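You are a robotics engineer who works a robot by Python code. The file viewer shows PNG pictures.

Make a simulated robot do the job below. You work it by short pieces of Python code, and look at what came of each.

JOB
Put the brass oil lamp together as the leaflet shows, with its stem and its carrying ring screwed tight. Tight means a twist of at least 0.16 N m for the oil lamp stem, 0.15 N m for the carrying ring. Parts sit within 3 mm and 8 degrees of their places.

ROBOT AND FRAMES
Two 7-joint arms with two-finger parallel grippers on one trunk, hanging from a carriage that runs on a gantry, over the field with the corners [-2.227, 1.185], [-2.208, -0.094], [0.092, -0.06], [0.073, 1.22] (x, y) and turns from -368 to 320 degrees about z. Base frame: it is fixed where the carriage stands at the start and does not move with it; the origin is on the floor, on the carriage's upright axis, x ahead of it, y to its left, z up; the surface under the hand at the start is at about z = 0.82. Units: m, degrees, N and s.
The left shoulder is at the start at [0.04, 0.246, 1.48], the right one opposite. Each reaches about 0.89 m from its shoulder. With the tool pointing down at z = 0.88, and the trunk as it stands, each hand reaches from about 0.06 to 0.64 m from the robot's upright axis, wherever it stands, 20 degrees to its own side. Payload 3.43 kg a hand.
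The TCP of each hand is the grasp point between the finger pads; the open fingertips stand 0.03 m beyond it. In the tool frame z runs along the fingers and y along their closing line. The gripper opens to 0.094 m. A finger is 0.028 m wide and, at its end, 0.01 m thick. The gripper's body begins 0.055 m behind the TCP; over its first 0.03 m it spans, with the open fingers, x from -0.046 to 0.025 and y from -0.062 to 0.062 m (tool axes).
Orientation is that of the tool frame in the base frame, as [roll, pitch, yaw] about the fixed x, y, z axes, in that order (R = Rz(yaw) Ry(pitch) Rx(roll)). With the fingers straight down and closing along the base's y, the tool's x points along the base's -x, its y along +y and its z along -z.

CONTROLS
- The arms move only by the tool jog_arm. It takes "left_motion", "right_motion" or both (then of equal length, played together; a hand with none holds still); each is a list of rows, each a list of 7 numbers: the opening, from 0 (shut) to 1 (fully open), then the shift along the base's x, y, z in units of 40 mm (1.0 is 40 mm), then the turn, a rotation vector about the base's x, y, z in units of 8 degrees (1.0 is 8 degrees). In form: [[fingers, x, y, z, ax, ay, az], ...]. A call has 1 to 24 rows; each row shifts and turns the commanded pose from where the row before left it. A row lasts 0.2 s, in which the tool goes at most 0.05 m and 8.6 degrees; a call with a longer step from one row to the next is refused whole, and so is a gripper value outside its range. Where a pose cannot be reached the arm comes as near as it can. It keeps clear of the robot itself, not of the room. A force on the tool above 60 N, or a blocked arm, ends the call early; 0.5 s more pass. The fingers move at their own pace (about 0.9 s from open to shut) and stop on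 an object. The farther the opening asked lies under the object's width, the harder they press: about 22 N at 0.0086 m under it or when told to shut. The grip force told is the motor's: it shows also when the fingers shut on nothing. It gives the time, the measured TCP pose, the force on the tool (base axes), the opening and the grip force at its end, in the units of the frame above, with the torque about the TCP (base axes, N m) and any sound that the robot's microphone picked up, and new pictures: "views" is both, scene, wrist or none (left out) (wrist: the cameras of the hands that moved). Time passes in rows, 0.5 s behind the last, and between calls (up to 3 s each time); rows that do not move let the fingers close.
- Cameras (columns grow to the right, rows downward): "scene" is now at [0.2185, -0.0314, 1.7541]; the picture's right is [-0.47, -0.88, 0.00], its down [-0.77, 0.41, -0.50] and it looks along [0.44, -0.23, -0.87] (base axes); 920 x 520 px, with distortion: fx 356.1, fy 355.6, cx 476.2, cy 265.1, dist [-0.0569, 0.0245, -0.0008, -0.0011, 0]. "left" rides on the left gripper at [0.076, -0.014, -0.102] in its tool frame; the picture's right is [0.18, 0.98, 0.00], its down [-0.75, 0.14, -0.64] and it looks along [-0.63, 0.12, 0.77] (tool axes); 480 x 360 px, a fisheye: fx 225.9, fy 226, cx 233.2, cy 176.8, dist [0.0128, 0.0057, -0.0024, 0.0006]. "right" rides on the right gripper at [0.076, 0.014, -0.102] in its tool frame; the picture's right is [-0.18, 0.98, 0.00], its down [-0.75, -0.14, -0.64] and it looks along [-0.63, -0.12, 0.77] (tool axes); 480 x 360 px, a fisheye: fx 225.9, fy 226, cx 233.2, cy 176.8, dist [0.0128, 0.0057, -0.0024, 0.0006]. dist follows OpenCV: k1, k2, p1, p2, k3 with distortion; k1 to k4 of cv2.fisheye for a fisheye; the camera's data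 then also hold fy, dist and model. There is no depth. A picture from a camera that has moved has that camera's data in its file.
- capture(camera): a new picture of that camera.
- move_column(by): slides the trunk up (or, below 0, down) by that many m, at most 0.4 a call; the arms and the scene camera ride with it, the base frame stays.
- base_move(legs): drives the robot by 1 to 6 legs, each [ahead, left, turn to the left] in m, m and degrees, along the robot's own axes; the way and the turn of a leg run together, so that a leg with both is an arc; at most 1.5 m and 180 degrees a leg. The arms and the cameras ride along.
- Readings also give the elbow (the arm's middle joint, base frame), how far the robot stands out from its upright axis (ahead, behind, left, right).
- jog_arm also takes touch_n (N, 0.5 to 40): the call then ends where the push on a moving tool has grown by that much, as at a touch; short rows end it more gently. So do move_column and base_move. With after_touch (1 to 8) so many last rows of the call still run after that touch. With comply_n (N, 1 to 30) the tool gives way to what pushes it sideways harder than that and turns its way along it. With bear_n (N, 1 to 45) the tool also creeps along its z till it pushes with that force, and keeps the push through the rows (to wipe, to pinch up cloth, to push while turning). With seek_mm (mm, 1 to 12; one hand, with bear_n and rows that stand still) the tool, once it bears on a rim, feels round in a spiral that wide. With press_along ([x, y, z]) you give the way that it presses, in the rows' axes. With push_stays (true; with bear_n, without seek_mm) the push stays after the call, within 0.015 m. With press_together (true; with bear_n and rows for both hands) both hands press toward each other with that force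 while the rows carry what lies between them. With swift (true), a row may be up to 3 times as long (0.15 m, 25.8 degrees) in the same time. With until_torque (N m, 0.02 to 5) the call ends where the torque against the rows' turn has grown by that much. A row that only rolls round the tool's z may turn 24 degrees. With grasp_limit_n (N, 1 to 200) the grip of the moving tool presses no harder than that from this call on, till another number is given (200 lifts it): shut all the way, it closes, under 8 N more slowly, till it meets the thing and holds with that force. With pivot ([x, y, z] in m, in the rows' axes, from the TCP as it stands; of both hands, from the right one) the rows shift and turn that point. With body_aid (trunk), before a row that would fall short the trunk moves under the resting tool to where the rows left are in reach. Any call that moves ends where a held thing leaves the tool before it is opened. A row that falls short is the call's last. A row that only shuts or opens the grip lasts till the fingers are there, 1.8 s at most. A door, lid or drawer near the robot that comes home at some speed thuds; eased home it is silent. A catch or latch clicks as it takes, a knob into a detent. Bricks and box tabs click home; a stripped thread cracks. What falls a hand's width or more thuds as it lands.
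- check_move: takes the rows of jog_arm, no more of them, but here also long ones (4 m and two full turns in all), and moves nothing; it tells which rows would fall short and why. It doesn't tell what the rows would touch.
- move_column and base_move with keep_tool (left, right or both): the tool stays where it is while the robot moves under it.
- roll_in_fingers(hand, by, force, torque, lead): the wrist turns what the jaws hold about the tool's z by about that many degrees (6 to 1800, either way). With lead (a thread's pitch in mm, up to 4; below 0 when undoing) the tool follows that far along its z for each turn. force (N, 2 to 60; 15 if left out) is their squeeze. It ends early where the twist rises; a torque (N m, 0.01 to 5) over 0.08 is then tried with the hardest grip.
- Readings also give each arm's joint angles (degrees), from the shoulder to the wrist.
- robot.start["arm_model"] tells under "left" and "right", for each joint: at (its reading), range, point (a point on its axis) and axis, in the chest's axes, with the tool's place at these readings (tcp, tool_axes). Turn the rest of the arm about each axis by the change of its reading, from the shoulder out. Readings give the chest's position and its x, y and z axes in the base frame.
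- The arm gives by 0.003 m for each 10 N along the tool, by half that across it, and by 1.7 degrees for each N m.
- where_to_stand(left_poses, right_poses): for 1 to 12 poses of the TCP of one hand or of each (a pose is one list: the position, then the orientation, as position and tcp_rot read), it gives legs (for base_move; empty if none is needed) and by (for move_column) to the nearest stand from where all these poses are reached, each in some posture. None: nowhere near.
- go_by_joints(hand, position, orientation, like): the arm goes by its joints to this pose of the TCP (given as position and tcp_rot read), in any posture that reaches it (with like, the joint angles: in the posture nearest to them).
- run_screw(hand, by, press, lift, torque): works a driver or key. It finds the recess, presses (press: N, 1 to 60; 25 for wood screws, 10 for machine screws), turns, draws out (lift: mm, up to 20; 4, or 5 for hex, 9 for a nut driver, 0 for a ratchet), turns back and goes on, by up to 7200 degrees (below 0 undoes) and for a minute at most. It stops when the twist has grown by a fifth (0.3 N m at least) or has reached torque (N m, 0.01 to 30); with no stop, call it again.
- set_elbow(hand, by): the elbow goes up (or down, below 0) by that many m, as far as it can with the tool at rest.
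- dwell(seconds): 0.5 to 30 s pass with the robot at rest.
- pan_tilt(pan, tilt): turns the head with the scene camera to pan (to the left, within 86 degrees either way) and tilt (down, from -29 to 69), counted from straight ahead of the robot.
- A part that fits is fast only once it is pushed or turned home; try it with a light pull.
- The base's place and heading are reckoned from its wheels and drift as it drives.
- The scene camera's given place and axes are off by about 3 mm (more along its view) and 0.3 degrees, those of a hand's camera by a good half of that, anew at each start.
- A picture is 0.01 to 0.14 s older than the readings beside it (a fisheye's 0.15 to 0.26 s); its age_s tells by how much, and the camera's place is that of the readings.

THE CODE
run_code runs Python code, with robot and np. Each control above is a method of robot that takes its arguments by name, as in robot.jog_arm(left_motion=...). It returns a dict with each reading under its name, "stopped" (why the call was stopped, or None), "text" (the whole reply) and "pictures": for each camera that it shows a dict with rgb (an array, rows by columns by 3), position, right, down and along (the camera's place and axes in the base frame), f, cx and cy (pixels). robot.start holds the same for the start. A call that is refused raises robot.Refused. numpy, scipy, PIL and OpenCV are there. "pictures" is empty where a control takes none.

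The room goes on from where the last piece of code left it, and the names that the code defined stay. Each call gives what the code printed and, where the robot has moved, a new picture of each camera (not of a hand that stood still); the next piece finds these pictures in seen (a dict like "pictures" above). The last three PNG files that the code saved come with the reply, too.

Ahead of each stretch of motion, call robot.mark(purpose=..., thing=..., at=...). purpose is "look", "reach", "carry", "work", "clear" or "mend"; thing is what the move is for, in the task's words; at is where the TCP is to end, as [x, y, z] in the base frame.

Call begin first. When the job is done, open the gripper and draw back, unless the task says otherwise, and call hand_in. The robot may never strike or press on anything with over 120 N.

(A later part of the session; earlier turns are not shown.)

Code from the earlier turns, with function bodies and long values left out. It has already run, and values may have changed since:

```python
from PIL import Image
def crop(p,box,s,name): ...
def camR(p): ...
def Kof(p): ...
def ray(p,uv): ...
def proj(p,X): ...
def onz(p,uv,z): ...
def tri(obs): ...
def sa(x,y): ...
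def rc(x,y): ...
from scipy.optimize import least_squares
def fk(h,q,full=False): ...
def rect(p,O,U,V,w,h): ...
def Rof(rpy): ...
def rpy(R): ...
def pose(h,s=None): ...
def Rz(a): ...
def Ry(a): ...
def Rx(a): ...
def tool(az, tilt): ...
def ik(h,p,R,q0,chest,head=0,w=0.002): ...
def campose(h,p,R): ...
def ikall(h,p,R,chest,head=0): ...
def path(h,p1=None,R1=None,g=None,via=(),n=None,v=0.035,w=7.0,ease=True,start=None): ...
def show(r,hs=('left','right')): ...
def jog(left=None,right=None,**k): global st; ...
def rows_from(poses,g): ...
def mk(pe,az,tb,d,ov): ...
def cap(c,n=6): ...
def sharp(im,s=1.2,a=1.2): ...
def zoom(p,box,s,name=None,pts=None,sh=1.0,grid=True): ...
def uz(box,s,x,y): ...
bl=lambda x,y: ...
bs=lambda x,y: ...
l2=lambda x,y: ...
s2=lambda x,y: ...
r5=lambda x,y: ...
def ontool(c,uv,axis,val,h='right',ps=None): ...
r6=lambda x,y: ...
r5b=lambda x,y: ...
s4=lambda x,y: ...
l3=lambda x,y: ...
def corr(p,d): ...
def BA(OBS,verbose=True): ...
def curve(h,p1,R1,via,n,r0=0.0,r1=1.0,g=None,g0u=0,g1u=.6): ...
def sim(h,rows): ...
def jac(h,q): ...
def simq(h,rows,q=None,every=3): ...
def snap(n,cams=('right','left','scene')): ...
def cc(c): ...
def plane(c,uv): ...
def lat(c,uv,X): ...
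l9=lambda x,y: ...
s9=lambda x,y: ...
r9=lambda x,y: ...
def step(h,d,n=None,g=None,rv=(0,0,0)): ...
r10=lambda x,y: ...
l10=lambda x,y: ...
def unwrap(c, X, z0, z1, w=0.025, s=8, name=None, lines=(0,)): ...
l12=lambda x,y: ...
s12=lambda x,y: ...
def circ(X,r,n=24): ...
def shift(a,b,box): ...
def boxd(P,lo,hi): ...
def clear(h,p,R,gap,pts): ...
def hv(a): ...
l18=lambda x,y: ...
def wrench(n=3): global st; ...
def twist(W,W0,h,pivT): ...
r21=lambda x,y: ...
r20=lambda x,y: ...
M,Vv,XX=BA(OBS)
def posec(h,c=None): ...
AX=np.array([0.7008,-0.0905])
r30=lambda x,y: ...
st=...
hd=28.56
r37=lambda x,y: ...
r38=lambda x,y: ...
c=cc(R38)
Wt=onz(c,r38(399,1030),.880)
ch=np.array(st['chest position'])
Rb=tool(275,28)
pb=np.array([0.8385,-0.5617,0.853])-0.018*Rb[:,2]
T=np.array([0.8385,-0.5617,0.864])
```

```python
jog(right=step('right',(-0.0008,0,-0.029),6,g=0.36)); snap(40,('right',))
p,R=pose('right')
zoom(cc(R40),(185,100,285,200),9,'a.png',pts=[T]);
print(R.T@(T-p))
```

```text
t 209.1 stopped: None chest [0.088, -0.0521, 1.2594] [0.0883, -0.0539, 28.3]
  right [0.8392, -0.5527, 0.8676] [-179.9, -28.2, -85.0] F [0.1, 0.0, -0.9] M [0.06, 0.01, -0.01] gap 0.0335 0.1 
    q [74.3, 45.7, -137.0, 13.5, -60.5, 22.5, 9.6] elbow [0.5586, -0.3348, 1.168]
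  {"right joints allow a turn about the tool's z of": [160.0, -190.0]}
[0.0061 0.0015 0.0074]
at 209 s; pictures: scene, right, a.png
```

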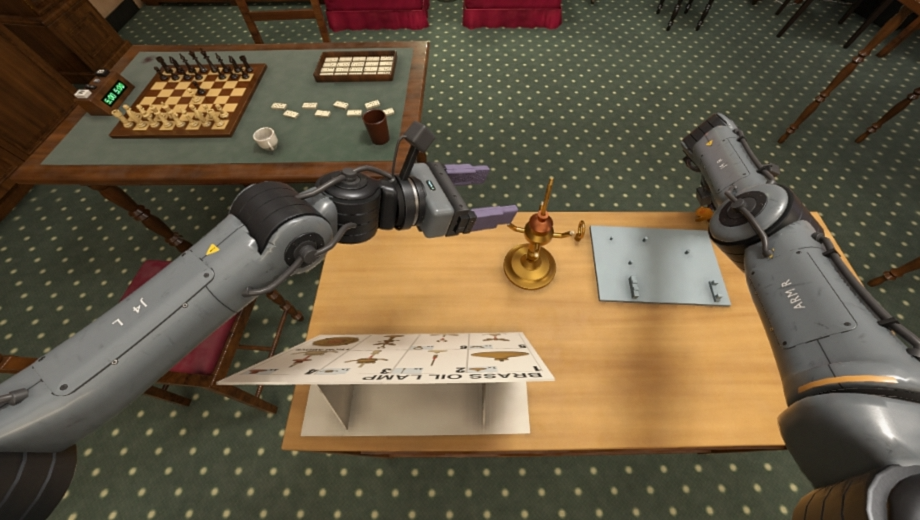

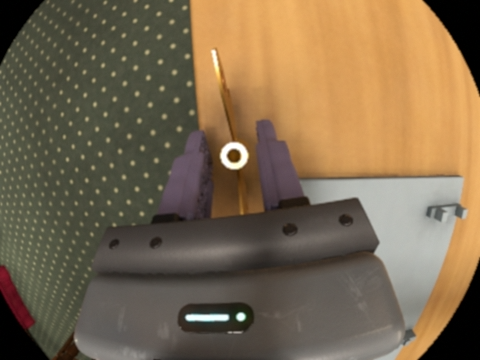

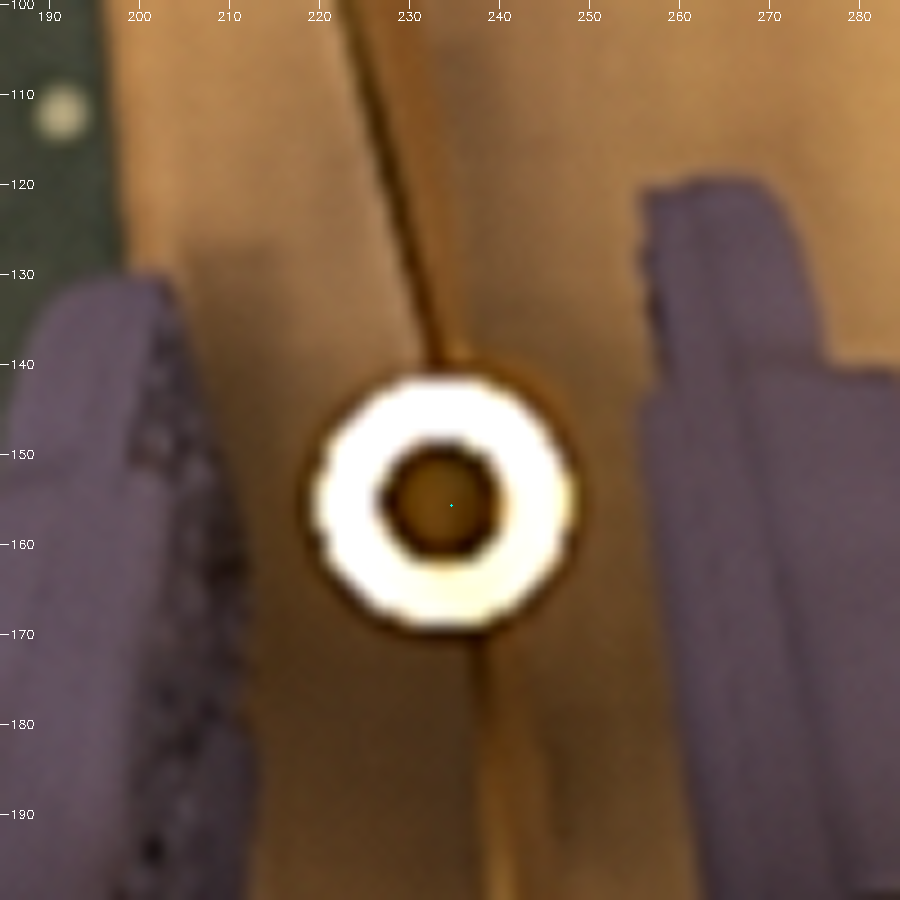

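```python
jog(right=step('right',(-0.0012,0,0.0005),1,g=0.27)+step('right',(0,0,0),1,g=0.2)+step('right',(0,0,0),2,g=0)); snap(41,('right',)); Pb=pose('right')
if 0.011<st['right_finger_gap']<0.019:
    robot.mark(purpose='carry',thing='butterfly reflector',at=[0.693,-0.096,1.063])
    st=robot.move_column(by=0.13,keep_tool='left'); show(st); snap(42)
    Image.fromarray(np.hstack([zoom(x,(185,35,285,215),5) for x in (R40,R41,R42)])).save('a.png')
```

```text
t 210.6 stopped: None chest [0.0881, -0.0522, 1.259] [0.0883, -0.0539, 28.3]
  right [0.8376, -0.554, 0.87] [-179.8, -28.3, -85.0] F [-0.5, 0.0, 1.8] M [0.02, 0.0, 0.01] gap 0.0152 22.5 
    q [75.9, 47.4, -134.9, 16.7, -61.2, 19.0, 9.0] elbow [0.5571, -0.3445, 1.1789]
  {'left_mean force': [0.07, -0.06, 0.07], 'right_mean force': [-0.11, 0.2, -0.05], "right joints allow a turn about the tool's z of": [160.0, -190.0]}
t 213.2 stopped: None chest [0.088, -0.0532, 1.3894] [0.0883, -0.0539, 28.3]
  left [0.6387, 0.0213, 1.135] [-180.0, -68.1, -62.9] F [-0.4, -0.3, 0.1] M [0.0, -0.02, -0.03] gap 0.0754 0.1 
    q [77.2, 11.9, -97.8, 77.7, -14.7, 19.4, -109.9] elbow [0.2762, 0.3733, 1.3082]
  right [0.8375, -0.5546, 0.9986] [-179.8, -28.3, -85.0] F [-0.2, 0.9, -1.9] M [-0.01, 0.01, 0.02] gap 0.0152 22.5 
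    q [75.6, 47.4, -134.4, 16.4, -61.2, 18.9, 8.8] elbow [0.5582, -0.3455, 1.3062]
at 213 s; pictures: scene, right, a.png
```

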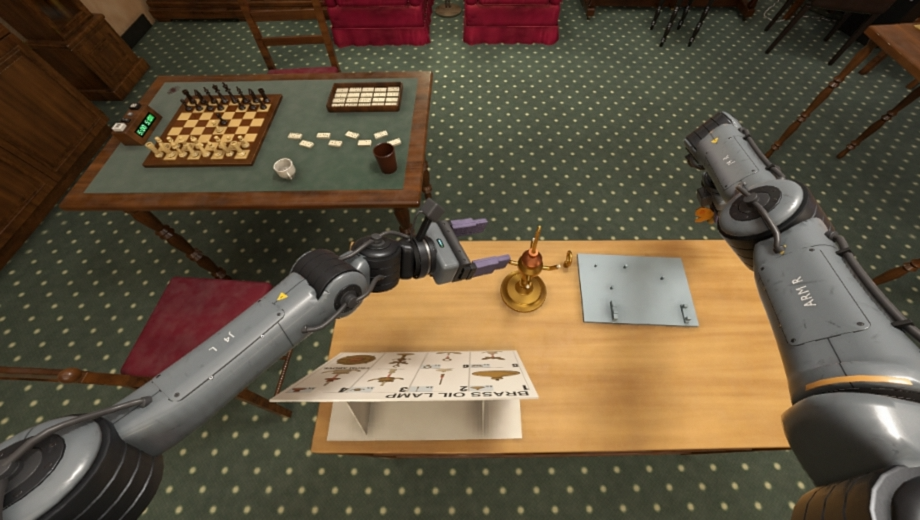

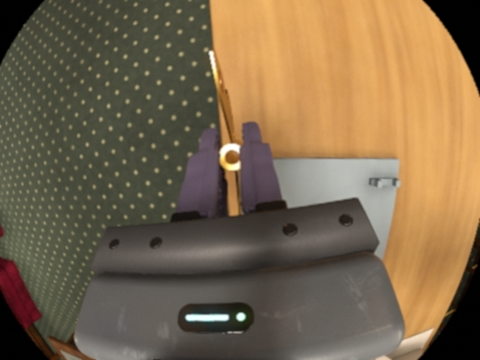

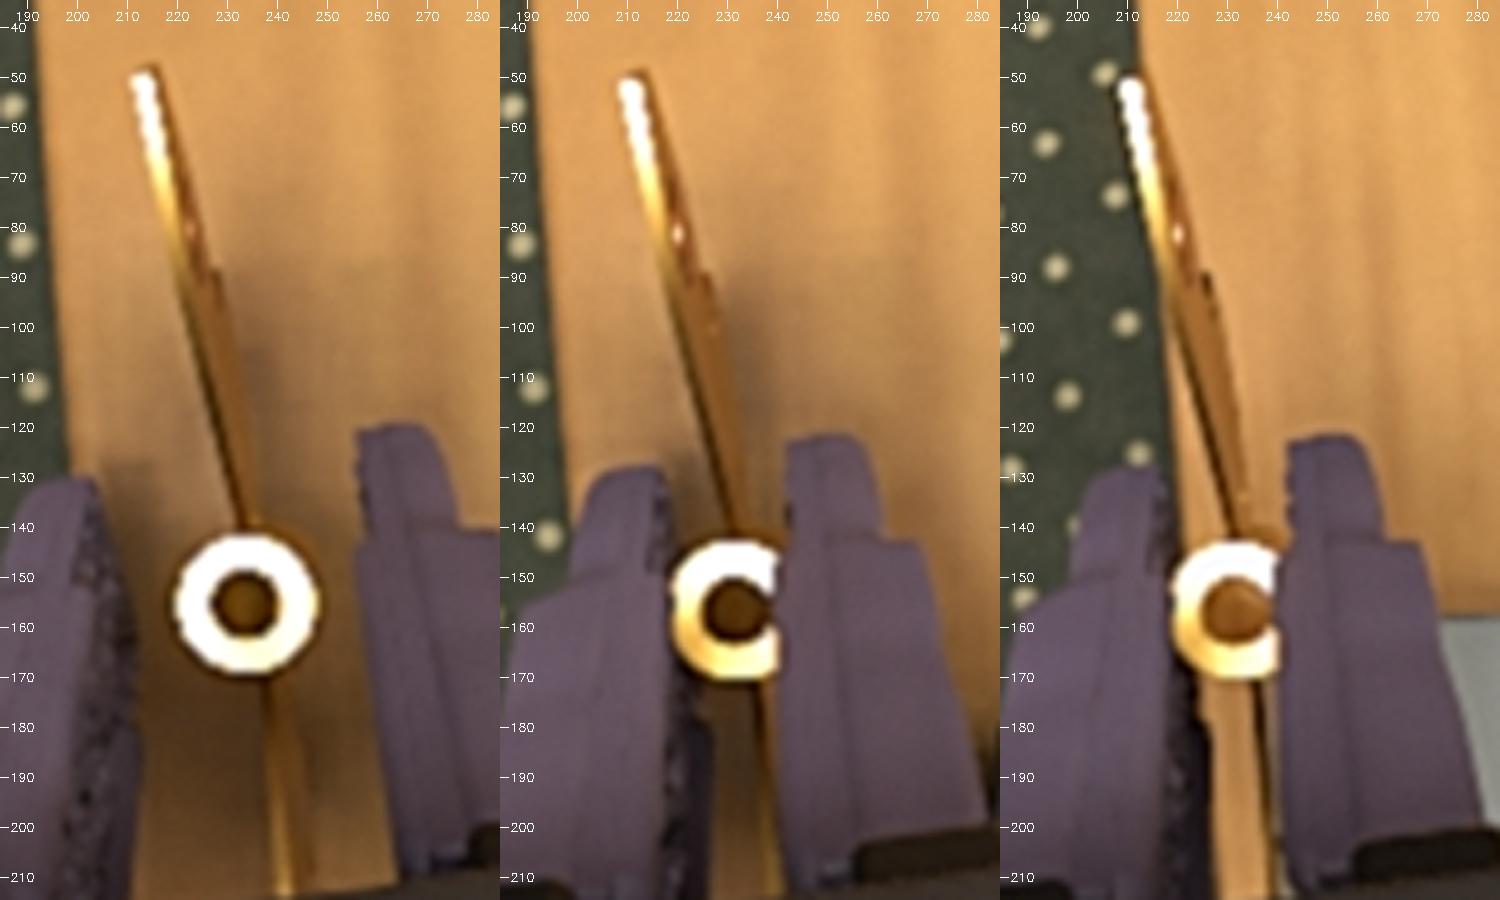

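```python
s36=lambda x,y:uz((495,165),5,x,y)
w=[onz(cc(S36),s36(*xy),0.976) for xy in [(386,337),(207,452),(237,187)]]
print(w,[np.degrees(np.arctan2(*(x[:2]-AX)[::-1])) for x in w],np.degrees(np.arctan2(*(w[2]-w[1])[1::-1])))
R35_=tool(35,28.2); pov=np.r_[AX,1.176]-0.0078*hv(35); pr,_=pose('right')
rows=curve('right',pov,R35_,[(0.79,-0.48,1.08),(0.72,-0.26,1.19),pov+[0,-0.01,0.035]],19,r1=.9)+step('right',(0,0,-0.012),3)
simq('right',rows,every=4); print(max(np.linalg.norm(r[4:])*8 for r in rows))
for p_,R_ in sim('right',rows)[-9:]: print(p_)
c=robot.check_move(right_motion=rows);print(c['text'])
```

```text
[array([ 0.6904, -0.153 ,  0.976 ]), array([ 0.6379, -0.0804,  0.976 ]), array([ 0.7634, -0.1018,  0.976 ])] [np.float64(-99.42586582834154), np.float64(170.90245446306153), np.float64(-10.199400346783309)] -9.648328493642238
1 [  81.   59. -117.   36.  -65.   -4.    1.] [ 0.543  -0.4001  1.3449]
5 [  99.   79. -114.   82.  -72.  -24.   -6.] [ 0.4792 -0.4931  1.3911]
9 [ 106.   86. -110.  105.  -74.  -26.  -24.] [ 0.4492 -0.5192  1.3935]
13 [ 109.   84. -107.  116.  -73.  -19.  -42.] [ 0.4565 -0.5131  1.4019]
17 [ 110.   74. -105.  119.  -68.  -11.  -53.] [ 0.4968 -0.4719  1.4228]
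21 [ 106.   68. -106.  118.  -65.  -14.  -49.] [ 0.5195 -0.4422  1.4252]
22 [ 106.   68. -107.  118.  -65.  -15.  -49.] [ 0.5197 -0.4421  1.4238]
8.060111187448488
[ 0.7199 -0.2196  1.1755]
[ 0.7132 -0.1916  1.1823]
[ 0.7068 -0.163   1.1874]
[ 0.7008 -0.1341  1.1898]
[ 0.6957 -0.1053  1.1858]
[ 0.6944 -0.095   1.176 ]
[ 0.6944 -0.095   1.172 ]
[ 0.6944 -0.095   1.168 ]
[ 0.6944 -0.095   1.164 ]
every row is in reach
at 213 s; pictures: scene
```

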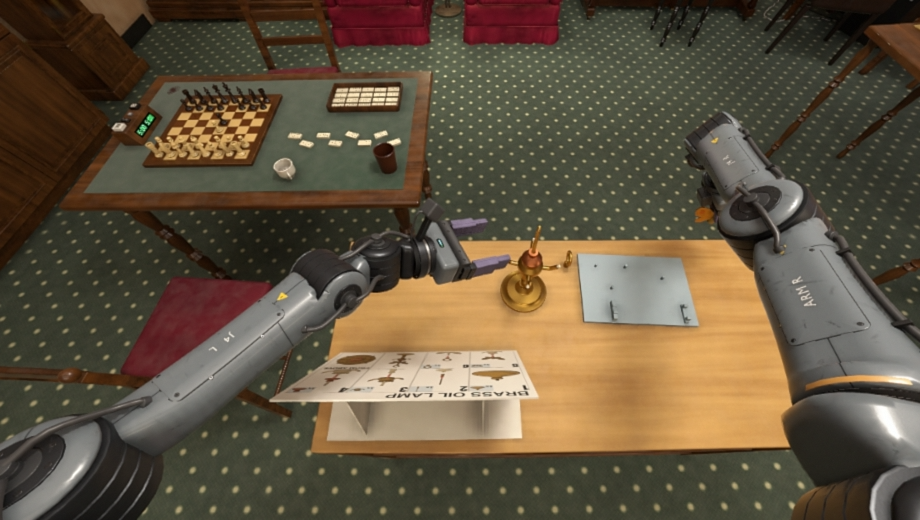

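```python
jog(right=rows); snap(43)
Image.fromarray(np.hstack([unwrap(x,AX,1.07,1.165,w=.025,s=10,lines=(0,-8,8)) for x in (L43,S43)])).save('a.png')
zoom(cc(R43),(195,115,275,195),11,'b.png',pts=circ([*AX,1.1065],.0025,8)+circ([*AX,1.016],.01,16)+circ([*AX,.99],.023,24));
```

```text
t 218.0 stopped: None chest [0.0884, -0.0526, 1.3883] [0.0883, -0.0539, 28.3]
  right [0.6951, -0.096, 1.1638] [179.9, -28.1, 35.2] F [0.5, 0.3, -0.5] M [0.04, 0.0, 0.03] gap 0.0152 21.9 
    q [107.9, 67.4, -108.8, 118.0, -64.1, -14.2, -48.6] elbow [0.5185, -0.442, 1.4268]
  {"right joints allow a turn about the tool's z of": [220.0, -120.0]}
L43 picture right = [-0.92 -0.4 ]
S43 picture right = [-0.27 -0.96]
at 218 s; pictures: scene, right, a.png, b.png
```

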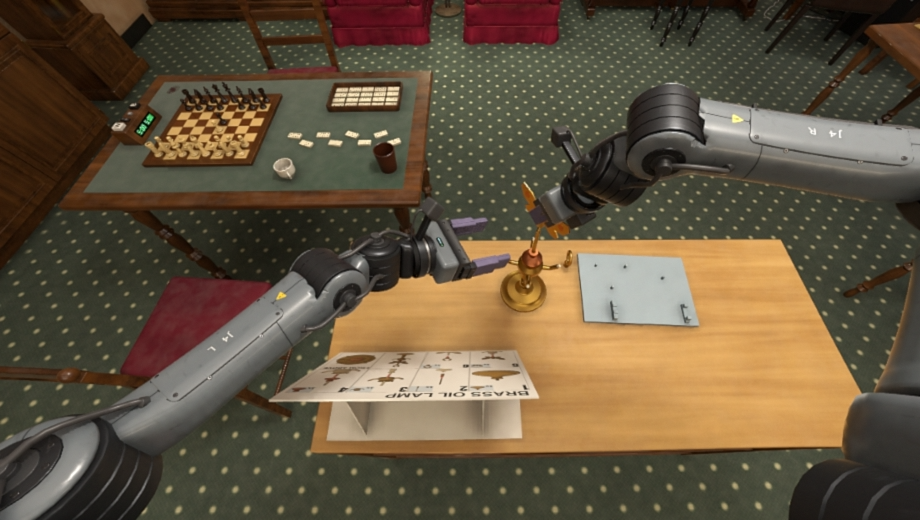

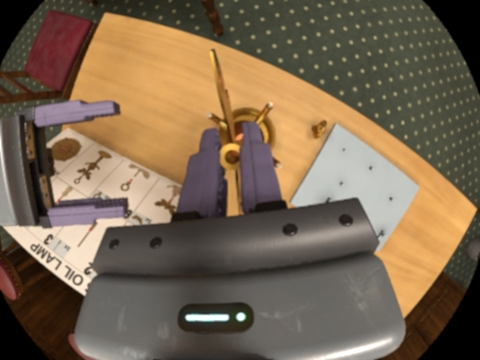

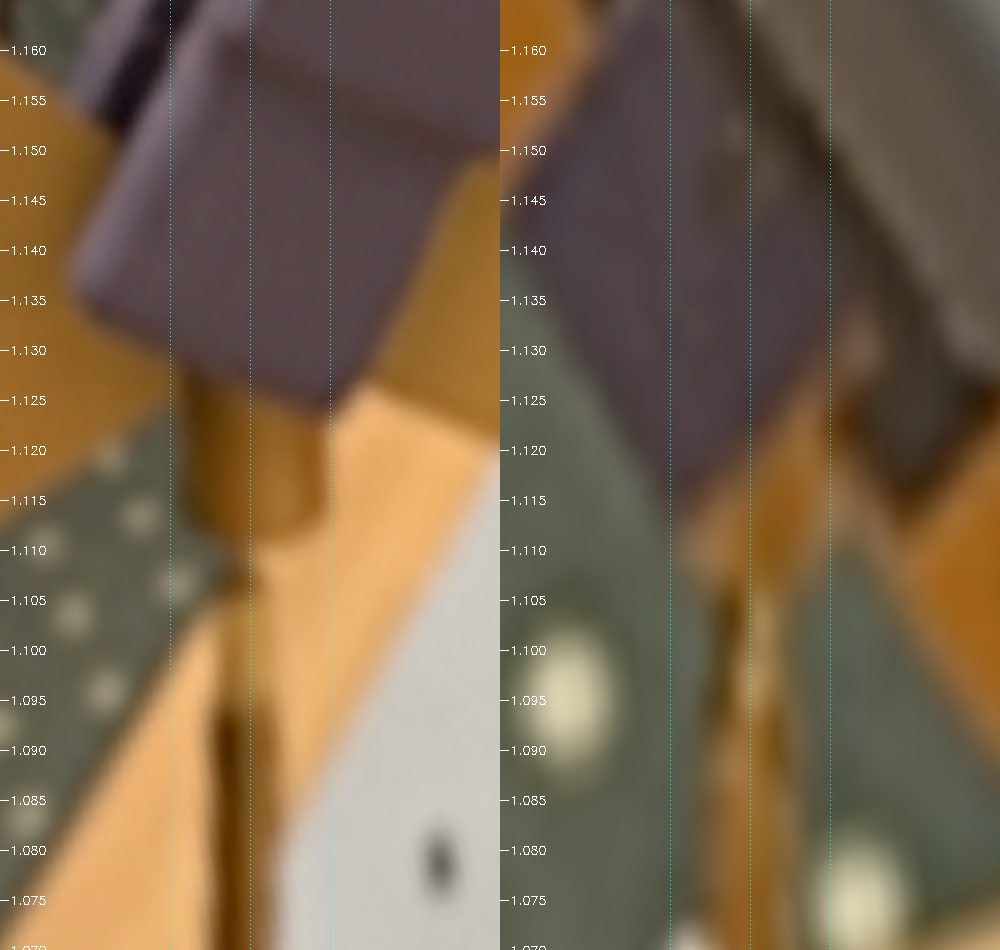

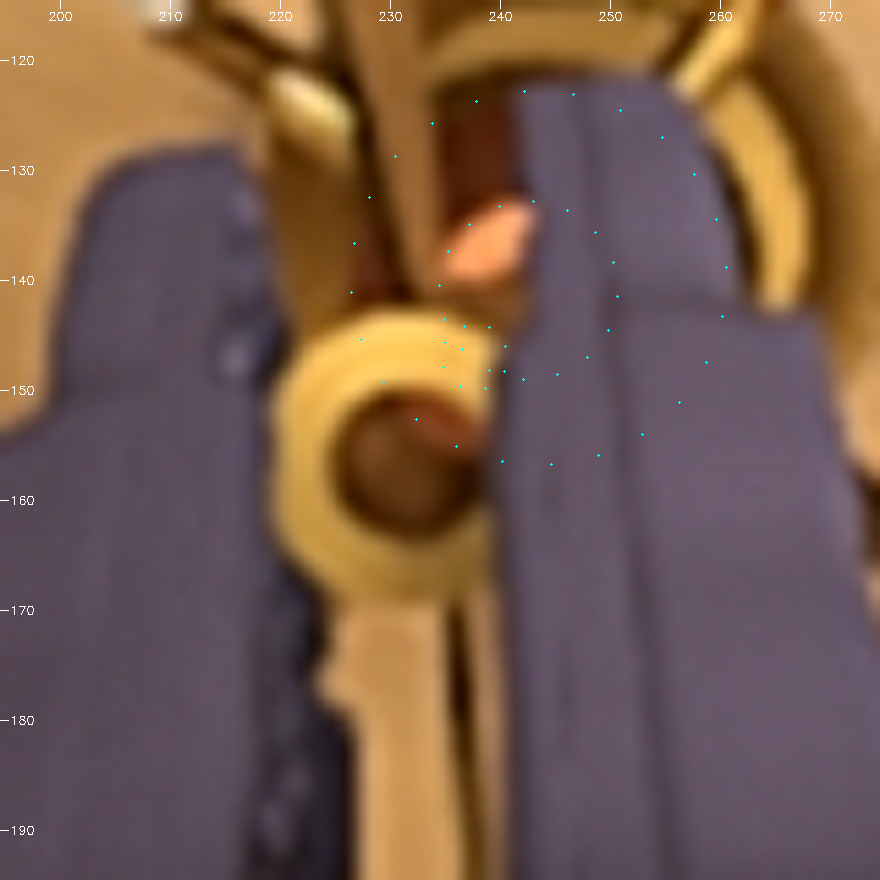

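```python
c=cc(R43)
print('tube top',onz(c,uz((195,115),11,408,462),1.158),AX)
zoom(c,(200,95,290,175),10,'b.png',pts=[np.r_[AX,.976]+.0635*hv(a) for a in (-9.7,80.3,-99.7)]+circ([*AX,.824],.06,48));
```

```text
tube top [ 0.6992 -0.091   1.158 ] [ 0.7008 -0.0905]
at 218 s; pictures: b.png
```

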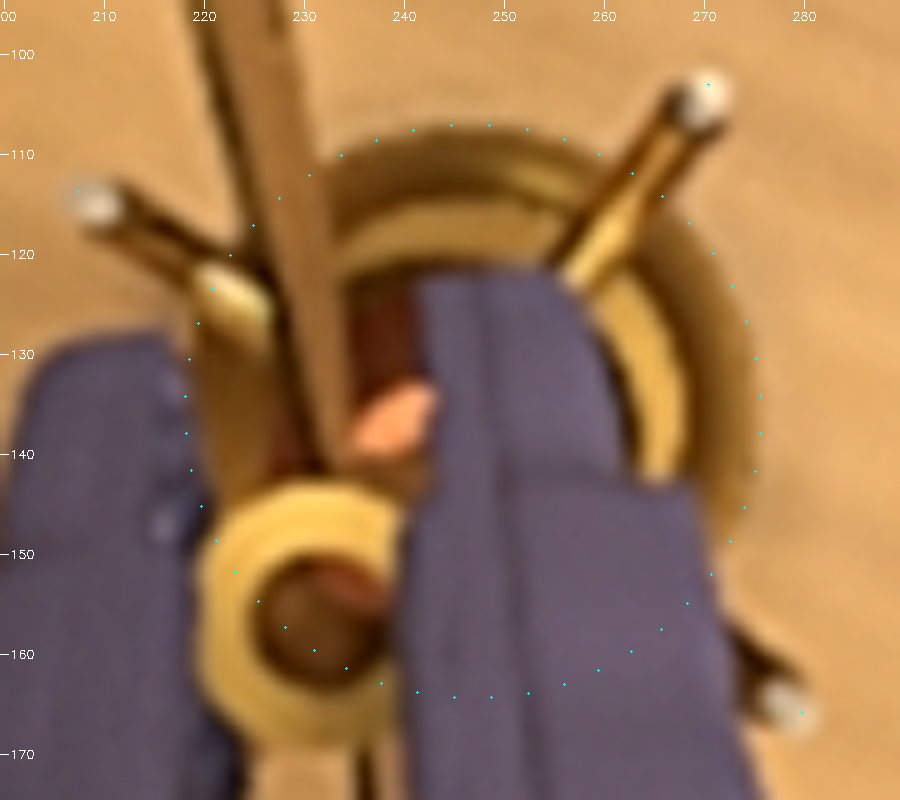

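```python
jog(right=step('right',(0.0012,0.0003,-0.003),2)+step('right',(0,0,-0.024),14)+step('right',(0,0,-0.02),5),touch_n=2.5)
if st['stopped'] is None:
    dz=1.064-st['right_position'][2]
    jog(right=step('right',(0,0,dz+0.006),7)+step('right',(0,0,-0.012),8),touch_n=4)
snap(44); z=st['right_position'][2]
Image.fromarray(np.hstack([unwrap(x,AX,z-.09,z+.005,w=.025,s=10,lines=(0,-8,8)) for x in (L44,S44)])).save('a.png')
zoom(L44,(160,50,310,200),6,'b.png');
```

```text
t 219.9 stopped: stopped in row 7 (right hand): the force on the tool changed by as much as was asked; the commanded pose now lies on the row's line, as far along as the tool got chest [0.0884, -0.0526, 1.3883] [0.0883, -0.0539, 28.3]
  right [0.6978, -0.0924, 1.1544] [179.9, -28.1, 35.2] F [-0.2, -0.4, -1.4] M [-0.03, 0.02, 0.01] gap 0.0152 22.3 
    q [106.6, 66.9, -109.1, 117.2, -62.8, -15.0, -49.3] elbow [0.5246, -0.4397, 1.4227]
  {"right joints allow a turn about the tool's z of": [220.0, -120.0], 'stopped in row 7 (right hand)': "the force on the tool changed by as much as was asked; the commanded pose now lies on the row's line, as far along as the tool got"}
L44 picture right = [-0.92 -0.4 ]
S44 picture right = [-0.27 -0.96]
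at 220 s; pictures: scene, right, a.png, b.png
```

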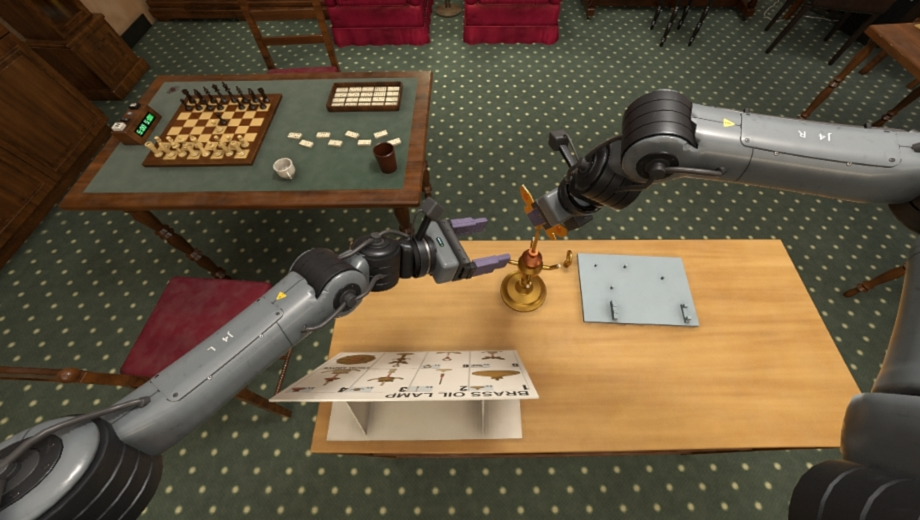

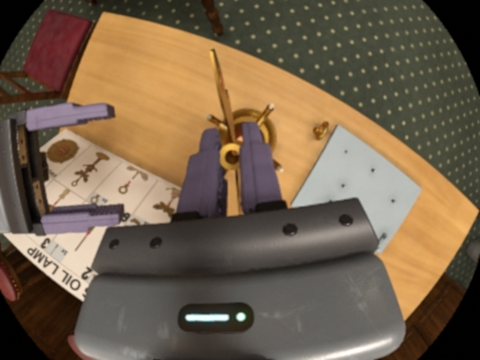

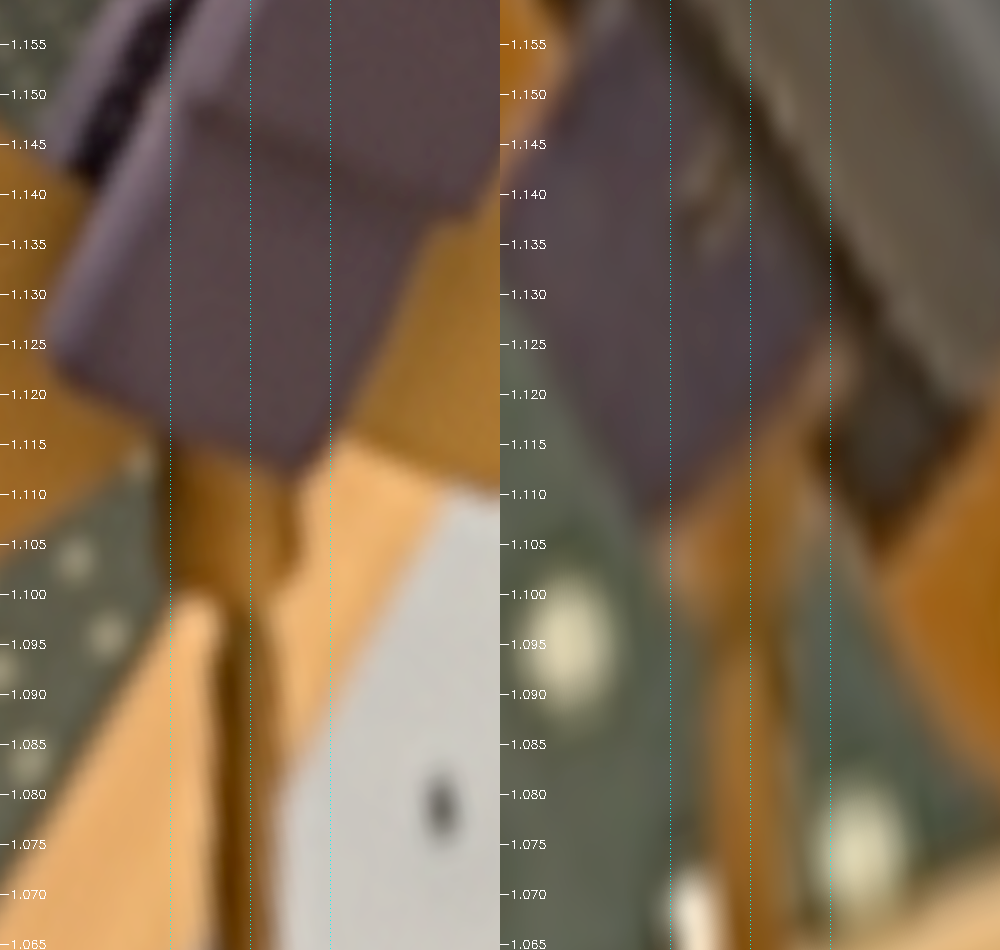

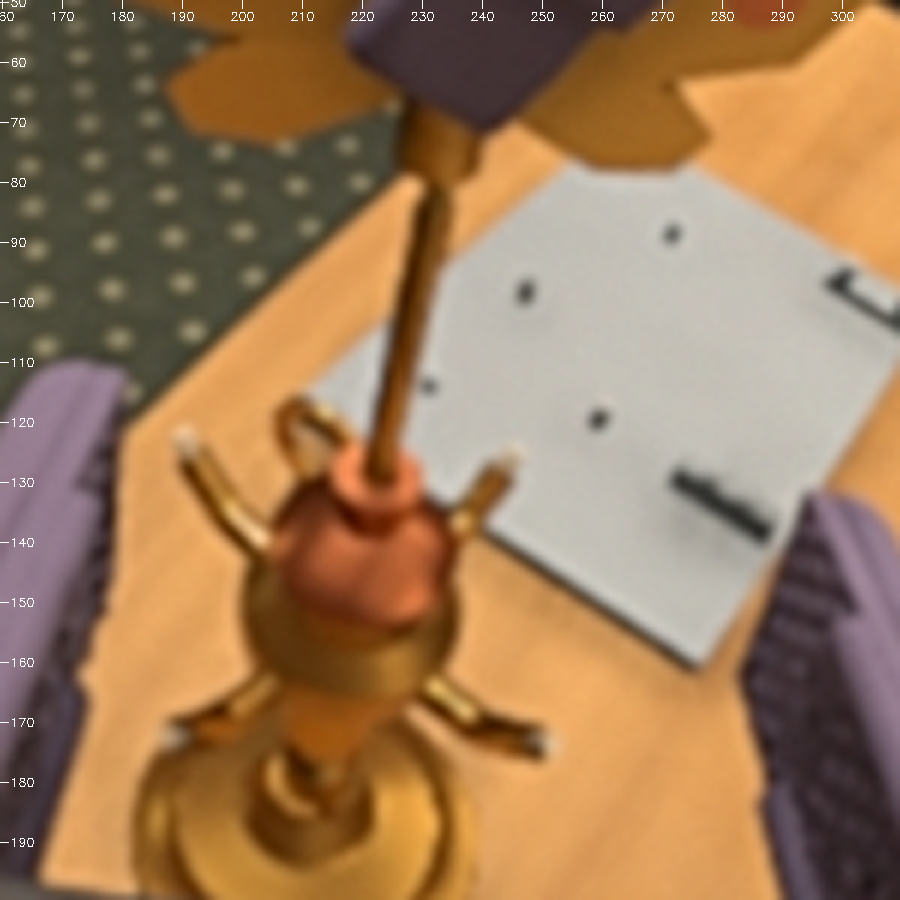

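```python
print('tube top',onz(cc(R44),uz((195,115),11,408,462),1.149),AX)
jog(right=step('right',(-0.0014,-0.0013,0.0003),2)+step('right',(0,0,-0.008),6),touch_n=2.5)
snap(45); z=st['right_position'][2]
print('tube top',onz(cc(R45),uz((195,115),11,408,462),z-.0055))
Image.fromarray(np.hstack([unwrap(x,AX,z-.09,z-.02,w=.025,s=10,lines=(0,-8,8)) for x in (L45,S45)])).save('a.png')
```

```text
tube top [ 0.7018 -0.0892  1.149 ] [ 0.7008 -0.0905]
t 221.9 stopped: None chest [0.0884, -0.0526, 1.3883] [0.0883, -0.0539, 28.3]
  right [0.6947, -0.0957, 1.149] [-180.0, -28.1, 35.2] F [0.0, -1.0, -0.9] M [-0.01, 0.0, -0.04] gap 0.0152 22.0 
    q [105.9, 67.6, -109.3, 117.6, -62.1, -15.7, -49.7] elbow [0.52, -0.4444, 1.4195]
  {"right joints allow a turn about the tool's z of": [220.0, -120.0]}
tube top [ 0.7009 -0.0911  1.1435]
L45 picture right = [-0.92 -0.4 ]
S45 picture right = [-0.27 -0.96]
at 222 s; pictures: scene, right, a.png
```

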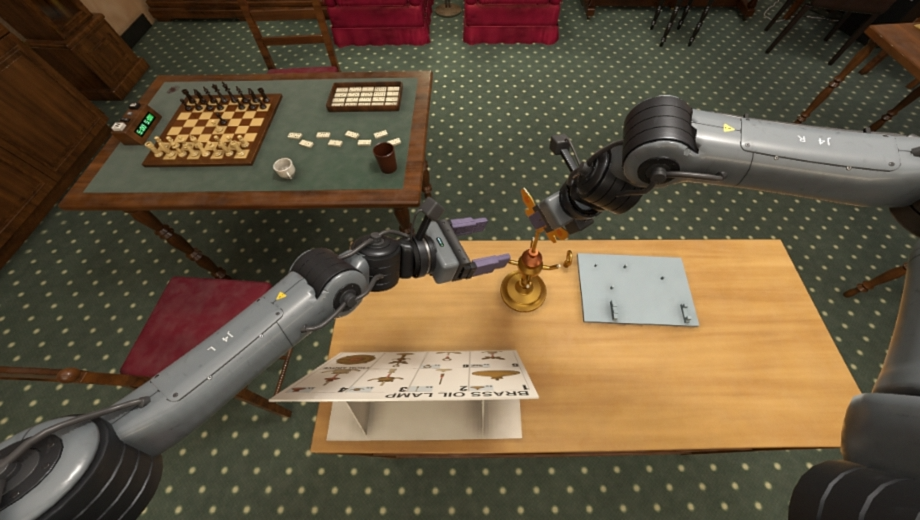

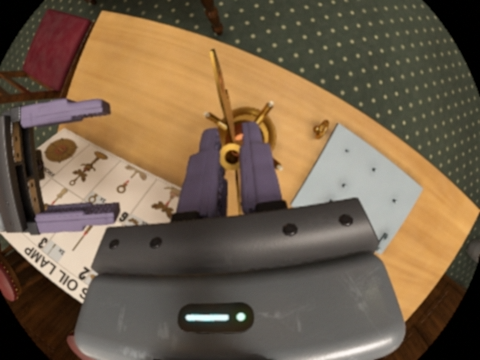

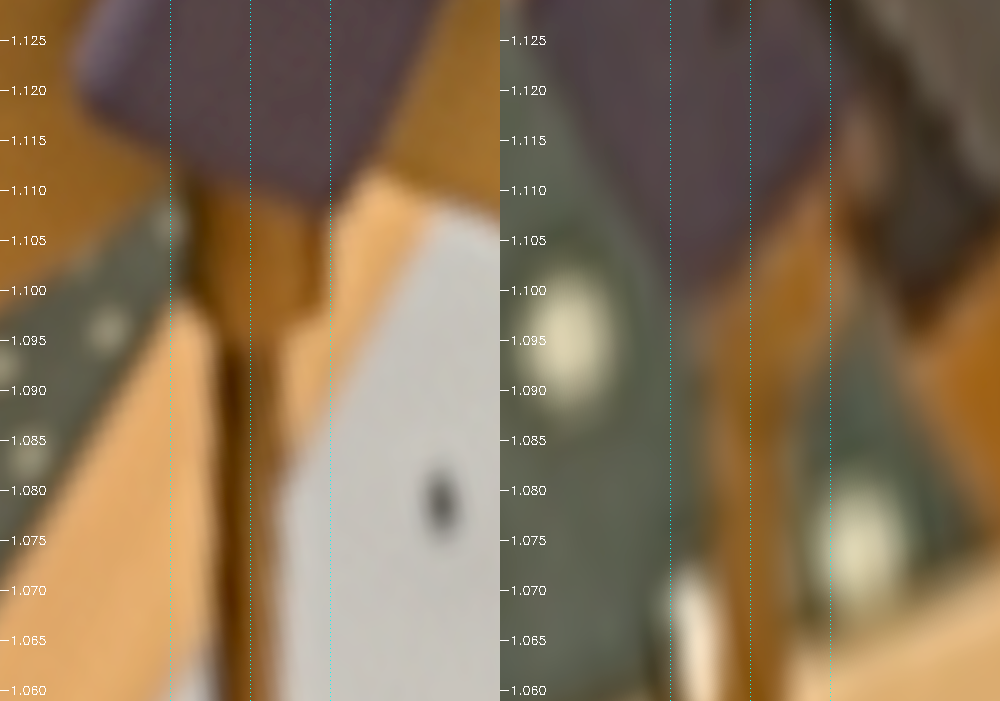

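```python
jog(right=step('right',(0.0002,0.0003,-0.002),1)+step('right',(0,0,-0.010),6)+step('right',(0,0,-0.024),6),touch_n=3)
if st['stopped'] is None:
    dz=1.064-st['right_position'][2]
    jog(right=step('right',(0,0,dz+0.006),7)+step('right',(0,0,-0.012),8),touch_n=4)
snap(46); z=st['right_position'][2]
Image.fromarray(np.hstack([unwrap(x,AX,z-.09,z+.005,w=.025,s=10,lines=(0,-8,8)) for x in (L46,S46)])).save('a.png')
zoom(L46,(160,50,310,200),6,'b.png');
```

```text
t 224.9 stopped: None chest [0.0884, -0.0526, 1.3883] [0.0883, -0.0539, 28.3]
  right [0.6953, -0.0948, 1.1121] [-180.0, -28.1, 35.2] F [-0.1, 0.2, -0.1] M [0.04, 0.01, 0.01] gap 0.0152 22.6 
    q [101.1, 67.1, -110.7, 116.3, -56.8, -19.0, -52.2] elbow [0.5227, -0.4389, 1.4055]
  {"right joints allow a turn about the tool's z of": [220.0, -120.0]}
t 228.1 stopped: stopped in row 12 (right hand): the force on the tool changed by as much as was asked; the commanded pose now lies on the row's line, as far along as the tool got chest [0.0885, -0.0526, 1.3882] [0.0883, -0.0539, 28.3]
  right [0.6954, -0.0946, 1.066] [-180.0, -28.1, 35.2] F [-0.5, 0.4, 0.0] M [-0.02, 0.0, 0.01] gap 0.0152 22.3 
    q [95.1, 66.1, -112.2, 113.7, -49.9, -22.3, -55.8] elbow [0.5272, -0.4323, 1.3903]
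  {"right joints allow a turn about the tool's z of": [230.0, -120.0], 'stopped in row 12 (right hand)': "the force on the tool changed by as much as was asked; the commanded pose now lies on the row's line, as far along as the tool got"}
L46 picture right = [-0.92 -0.4 ]
S46 picture right = [-0.27 -0.96]
at 228 s; pictures: scene, right, a.png, b.png
```

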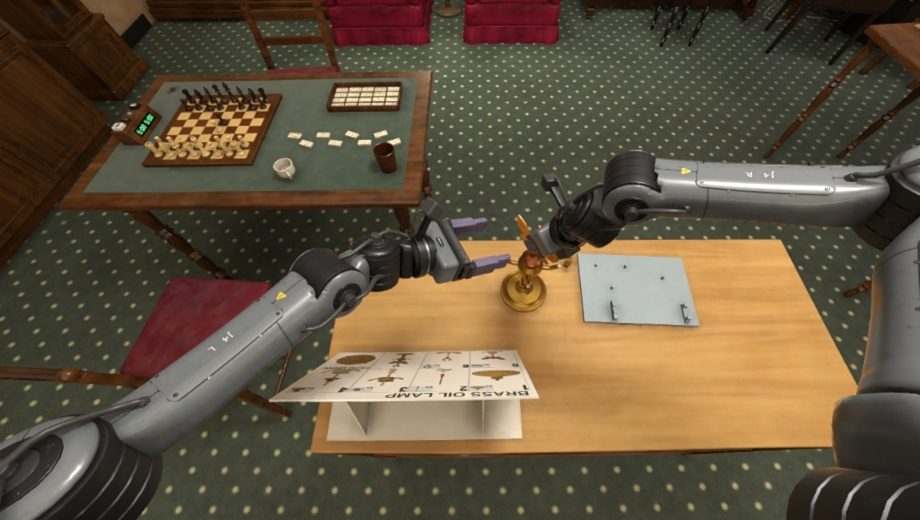

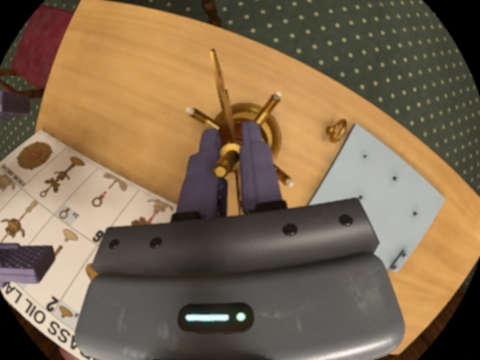

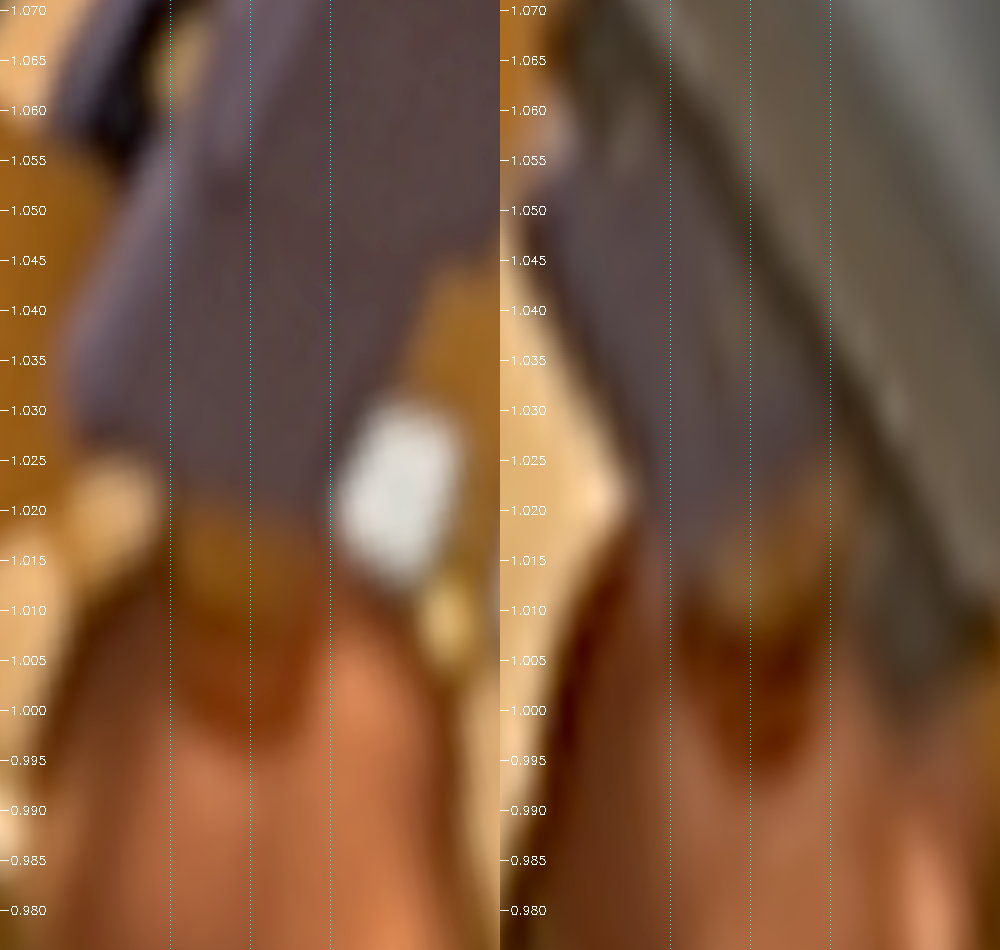

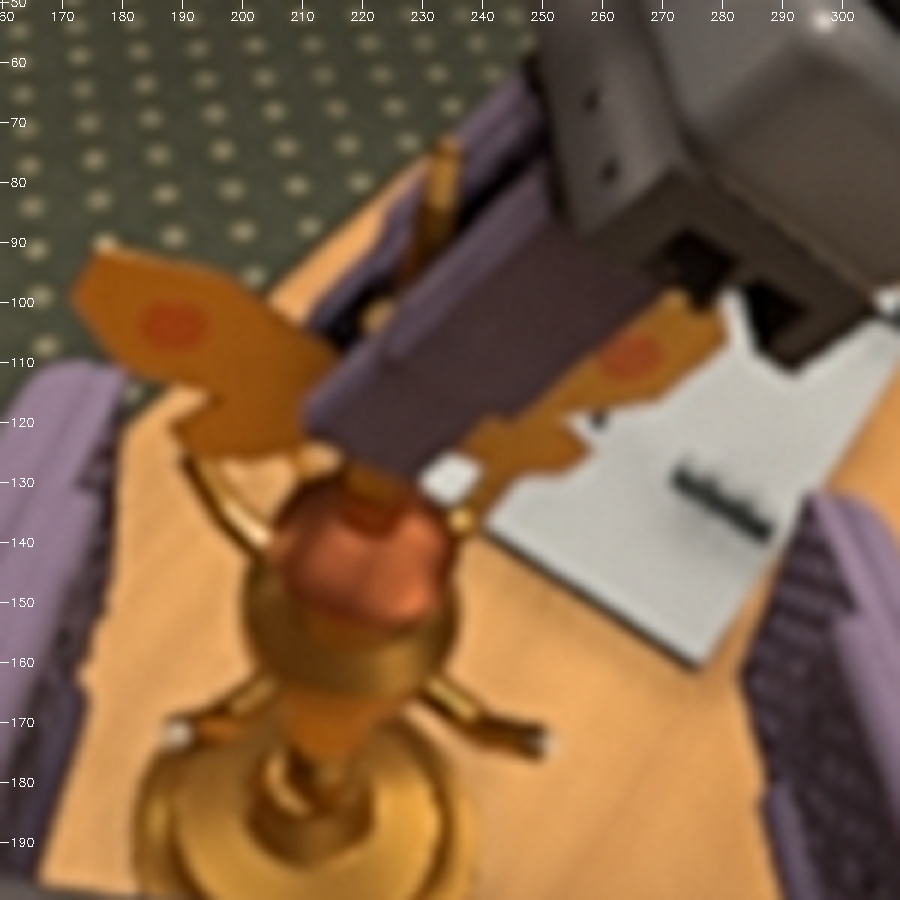

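```python
RO=[(R30,[uz((385,20),7,*a) for a in [(152,435),(412,425),(247,258),(312,625),(192,555),(352,300),(383,560),(183,318)]]),
    (L18,[uz((125,55),14,a[0]-560,a[1]) for a in [(783,365),(1180,410),(965,243),(985,505),(1100,285),(860,468)]]),
    (L19,[uz((95,75),12,*a) for a in [(192,335),(538,295),(375,188),(355,422)]]),
    (R21,[uz((410,45),10,*a) for a in [(183,410),(367,410),(245,272),(310,562)]])]
def ringpts(x,n=400):
    a=np.linspace(0,2*np.pi,n)[:,None]; return x[:3]+x[4]*(np.cos(a)*hv(x[3])+np.sin(a)*np.array([0,0,1]))
def fitring(RO,x0):
    def f(x):
        r=[]
        for c,uvs in RO:
            q=proj(cc(c),ringpts(x))
            for uv in uvs:
                i=np.argmin(np.linalg.norm(q[:-1]-uv,axis=1)); t=q[i+1]-q[i]; t/=np.linalg.norm(t); d=np.array(uv)-q[i]; r.append(t[0]*d[1]-t[1]*d[0])
        return r
    s=least_squares(f,x0,x_scale=[.001,.001,.001,1,.001]); return s.x,np.sqrt(np.mean(s.fun**2))
RX,e=fitring(RO,[.781,-.2145,.861,15,.019]); print(RX,e)
Image.fromarray(np.hstack([zoom(cc(R46),(315,110,360,155),12,pts=ringpts(RX,40)),unwrap(R30,RX[:3],.817,.8845,w=.03,s=8,lines=(0,-7,7))[:540]])).save('a.png')
```

```text
[ 0.7812 -0.2132  0.8582 -0.7593  0.0176] 0.6405426914211636
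R30 picture right = [ 0.78 -0.62]
at 228 s; pictures: a.png
```

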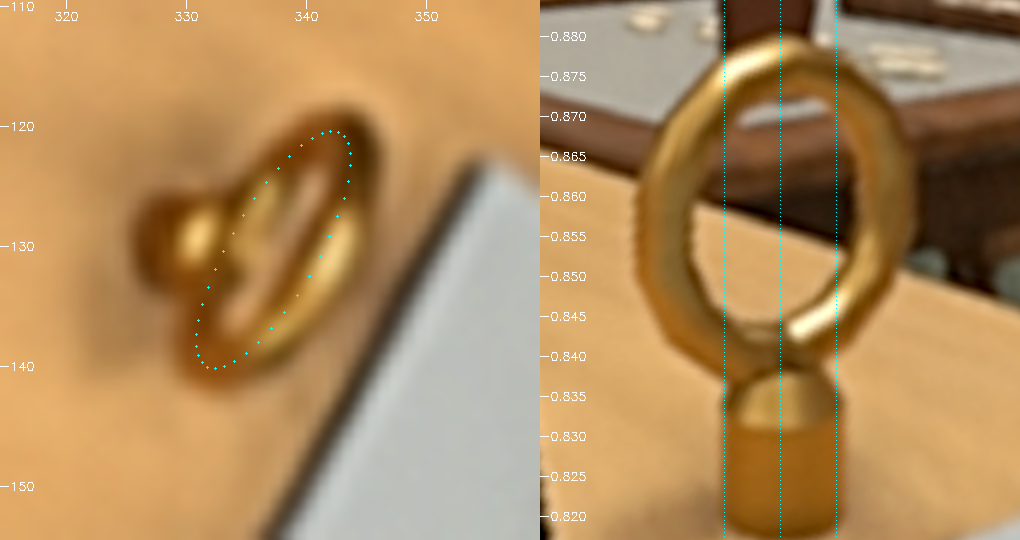

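```python
def lamp(wa=35.2,sa=-9.7,ring=None):
    P_=[[*AX,z] for z in np.linspace(.87,1.107,50)]
    for s in (1,-1):
        for r_,z in [(.01,1.045),(.02,1.055),(.03,1.064),(.04,1.07),(.05,1.074),(.06,1.077),(.066,1.068),(.058,1.05),(.04,1.025)]: P_.append(np.r_[AX,z]+s*r_*hv(wa))
    for k in range(4):
        for r_,z in [(.03,.96),(.045,.962),(.055,.97),(.065,.979)]: P_.append(np.r_[AX,z]+r_*hv(sa+90*k))
    if ring is not None: P_+=list(ringpts(np.r_[AX,1.133,ring,.021],24))
    return np.array(P_)
robot.mark(purpose='clear',thing='butterfly reflector',at=[0.70,-0.12,1.16])
jog(right=step('right',(0,0,0),2,g=0.36))
Rr0=tool(-0.8,0); prg=np.array([0.7812,-0.2135,0.872])
rows=curve('right',prg+[0,0,0.045],Rr0,[(0.68,-0.103,1.22),(0.74,-0.21,1.24),(0.785,-0.23,1.10)],14,r0=.2,r1=.8)
for p_,R_ in sim('right',rows): print(p_,clear('right',p_,R_,.033,lamp()))
simq('right',rows+step('right',(0,0,-.045),2),every=5)
c=robot.check_move(right_motion=rows+step('right',(0,0,-.045),2));print(c['text'])
```

```text
t 229.1 stopped: None chest [0.0885, -0.0526, 1.3883] [0.0883, -0.0539, 28.3]
  right [0.6954, -0.0947, 1.0659] [-180.0, -28.1, 35.2] F [-0.1, -0.2, 0.4] M [0.0, 0.0, 0.07] gap 0.0343 0.0 
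    q [95.0, 66.1, -112.2, 113.7, -49.9, -22.3, -55.8] elbow [0.5272, -0.4323, 1.3903]
  {'left_mean force': [0.2, 0.07, -0.09], 'right_mean force': [-0.02, 0.0, -0.09], "right joints allow a turn about the tool's z of": [230.0, -120.0]}
[ 0.694  -0.0961  1.0829] [0.036 0.092 0.016]
[ 0.6933 -0.1024  1.1166] [0.069 0.126 0.011]
[ 0.6965 -0.1147  1.1483] [0.1   0.159 0.015]
[ 0.7058 -0.1352  1.1737] [0.124 0.188 0.041]
[ 0.7227 -0.1631  1.1803] [0.13  0.205 0.064]
[ 0.7401 -0.1863  1.163 ] [0.118 0.205 0.08 ]
[ 0.7534 -0.2009  1.135 ] [0.101 0.198 0.086]
[ 0.7631 -0.2097  1.1035] [0.085 0.192 0.097]
[ 0.7703 -0.2149  1.0704] [0.077 0.185 0.096]
[ 0.7755 -0.2174  1.0366] [0.08  0.18  0.085]
[ 0.7789 -0.218   1.0025] [0.084 0.18  0.081]
[ 0.7808 -0.2171  0.9683] [0.069 0.17  0.08 ]
[ 0.7814 -0.2149  0.9341] [0.052 0.152 0.078]
[ 0.7812 -0.2135  0.917 ] [0.05  0.143 0.077]
1 [  97.   67. -111.  115.  -53.  -21.  -54.] [ 0.5253 -0.4369  1.3963]
6 [ 108.   71. -107.  105.  -74.   -4.  -51.] [ 0.5063 -0.4604  1.4218]
11 [  90.   54. -114.   71.  -67.    7.  -43.] [ 0.5585 -0.372   1.3745]
16 [  74.   43. -116.   52.  -53.   12.  -45.] [ 0.5636 -0.3135  1.2999]
every row is in reach
at 229 s; pictures: scene, right
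```

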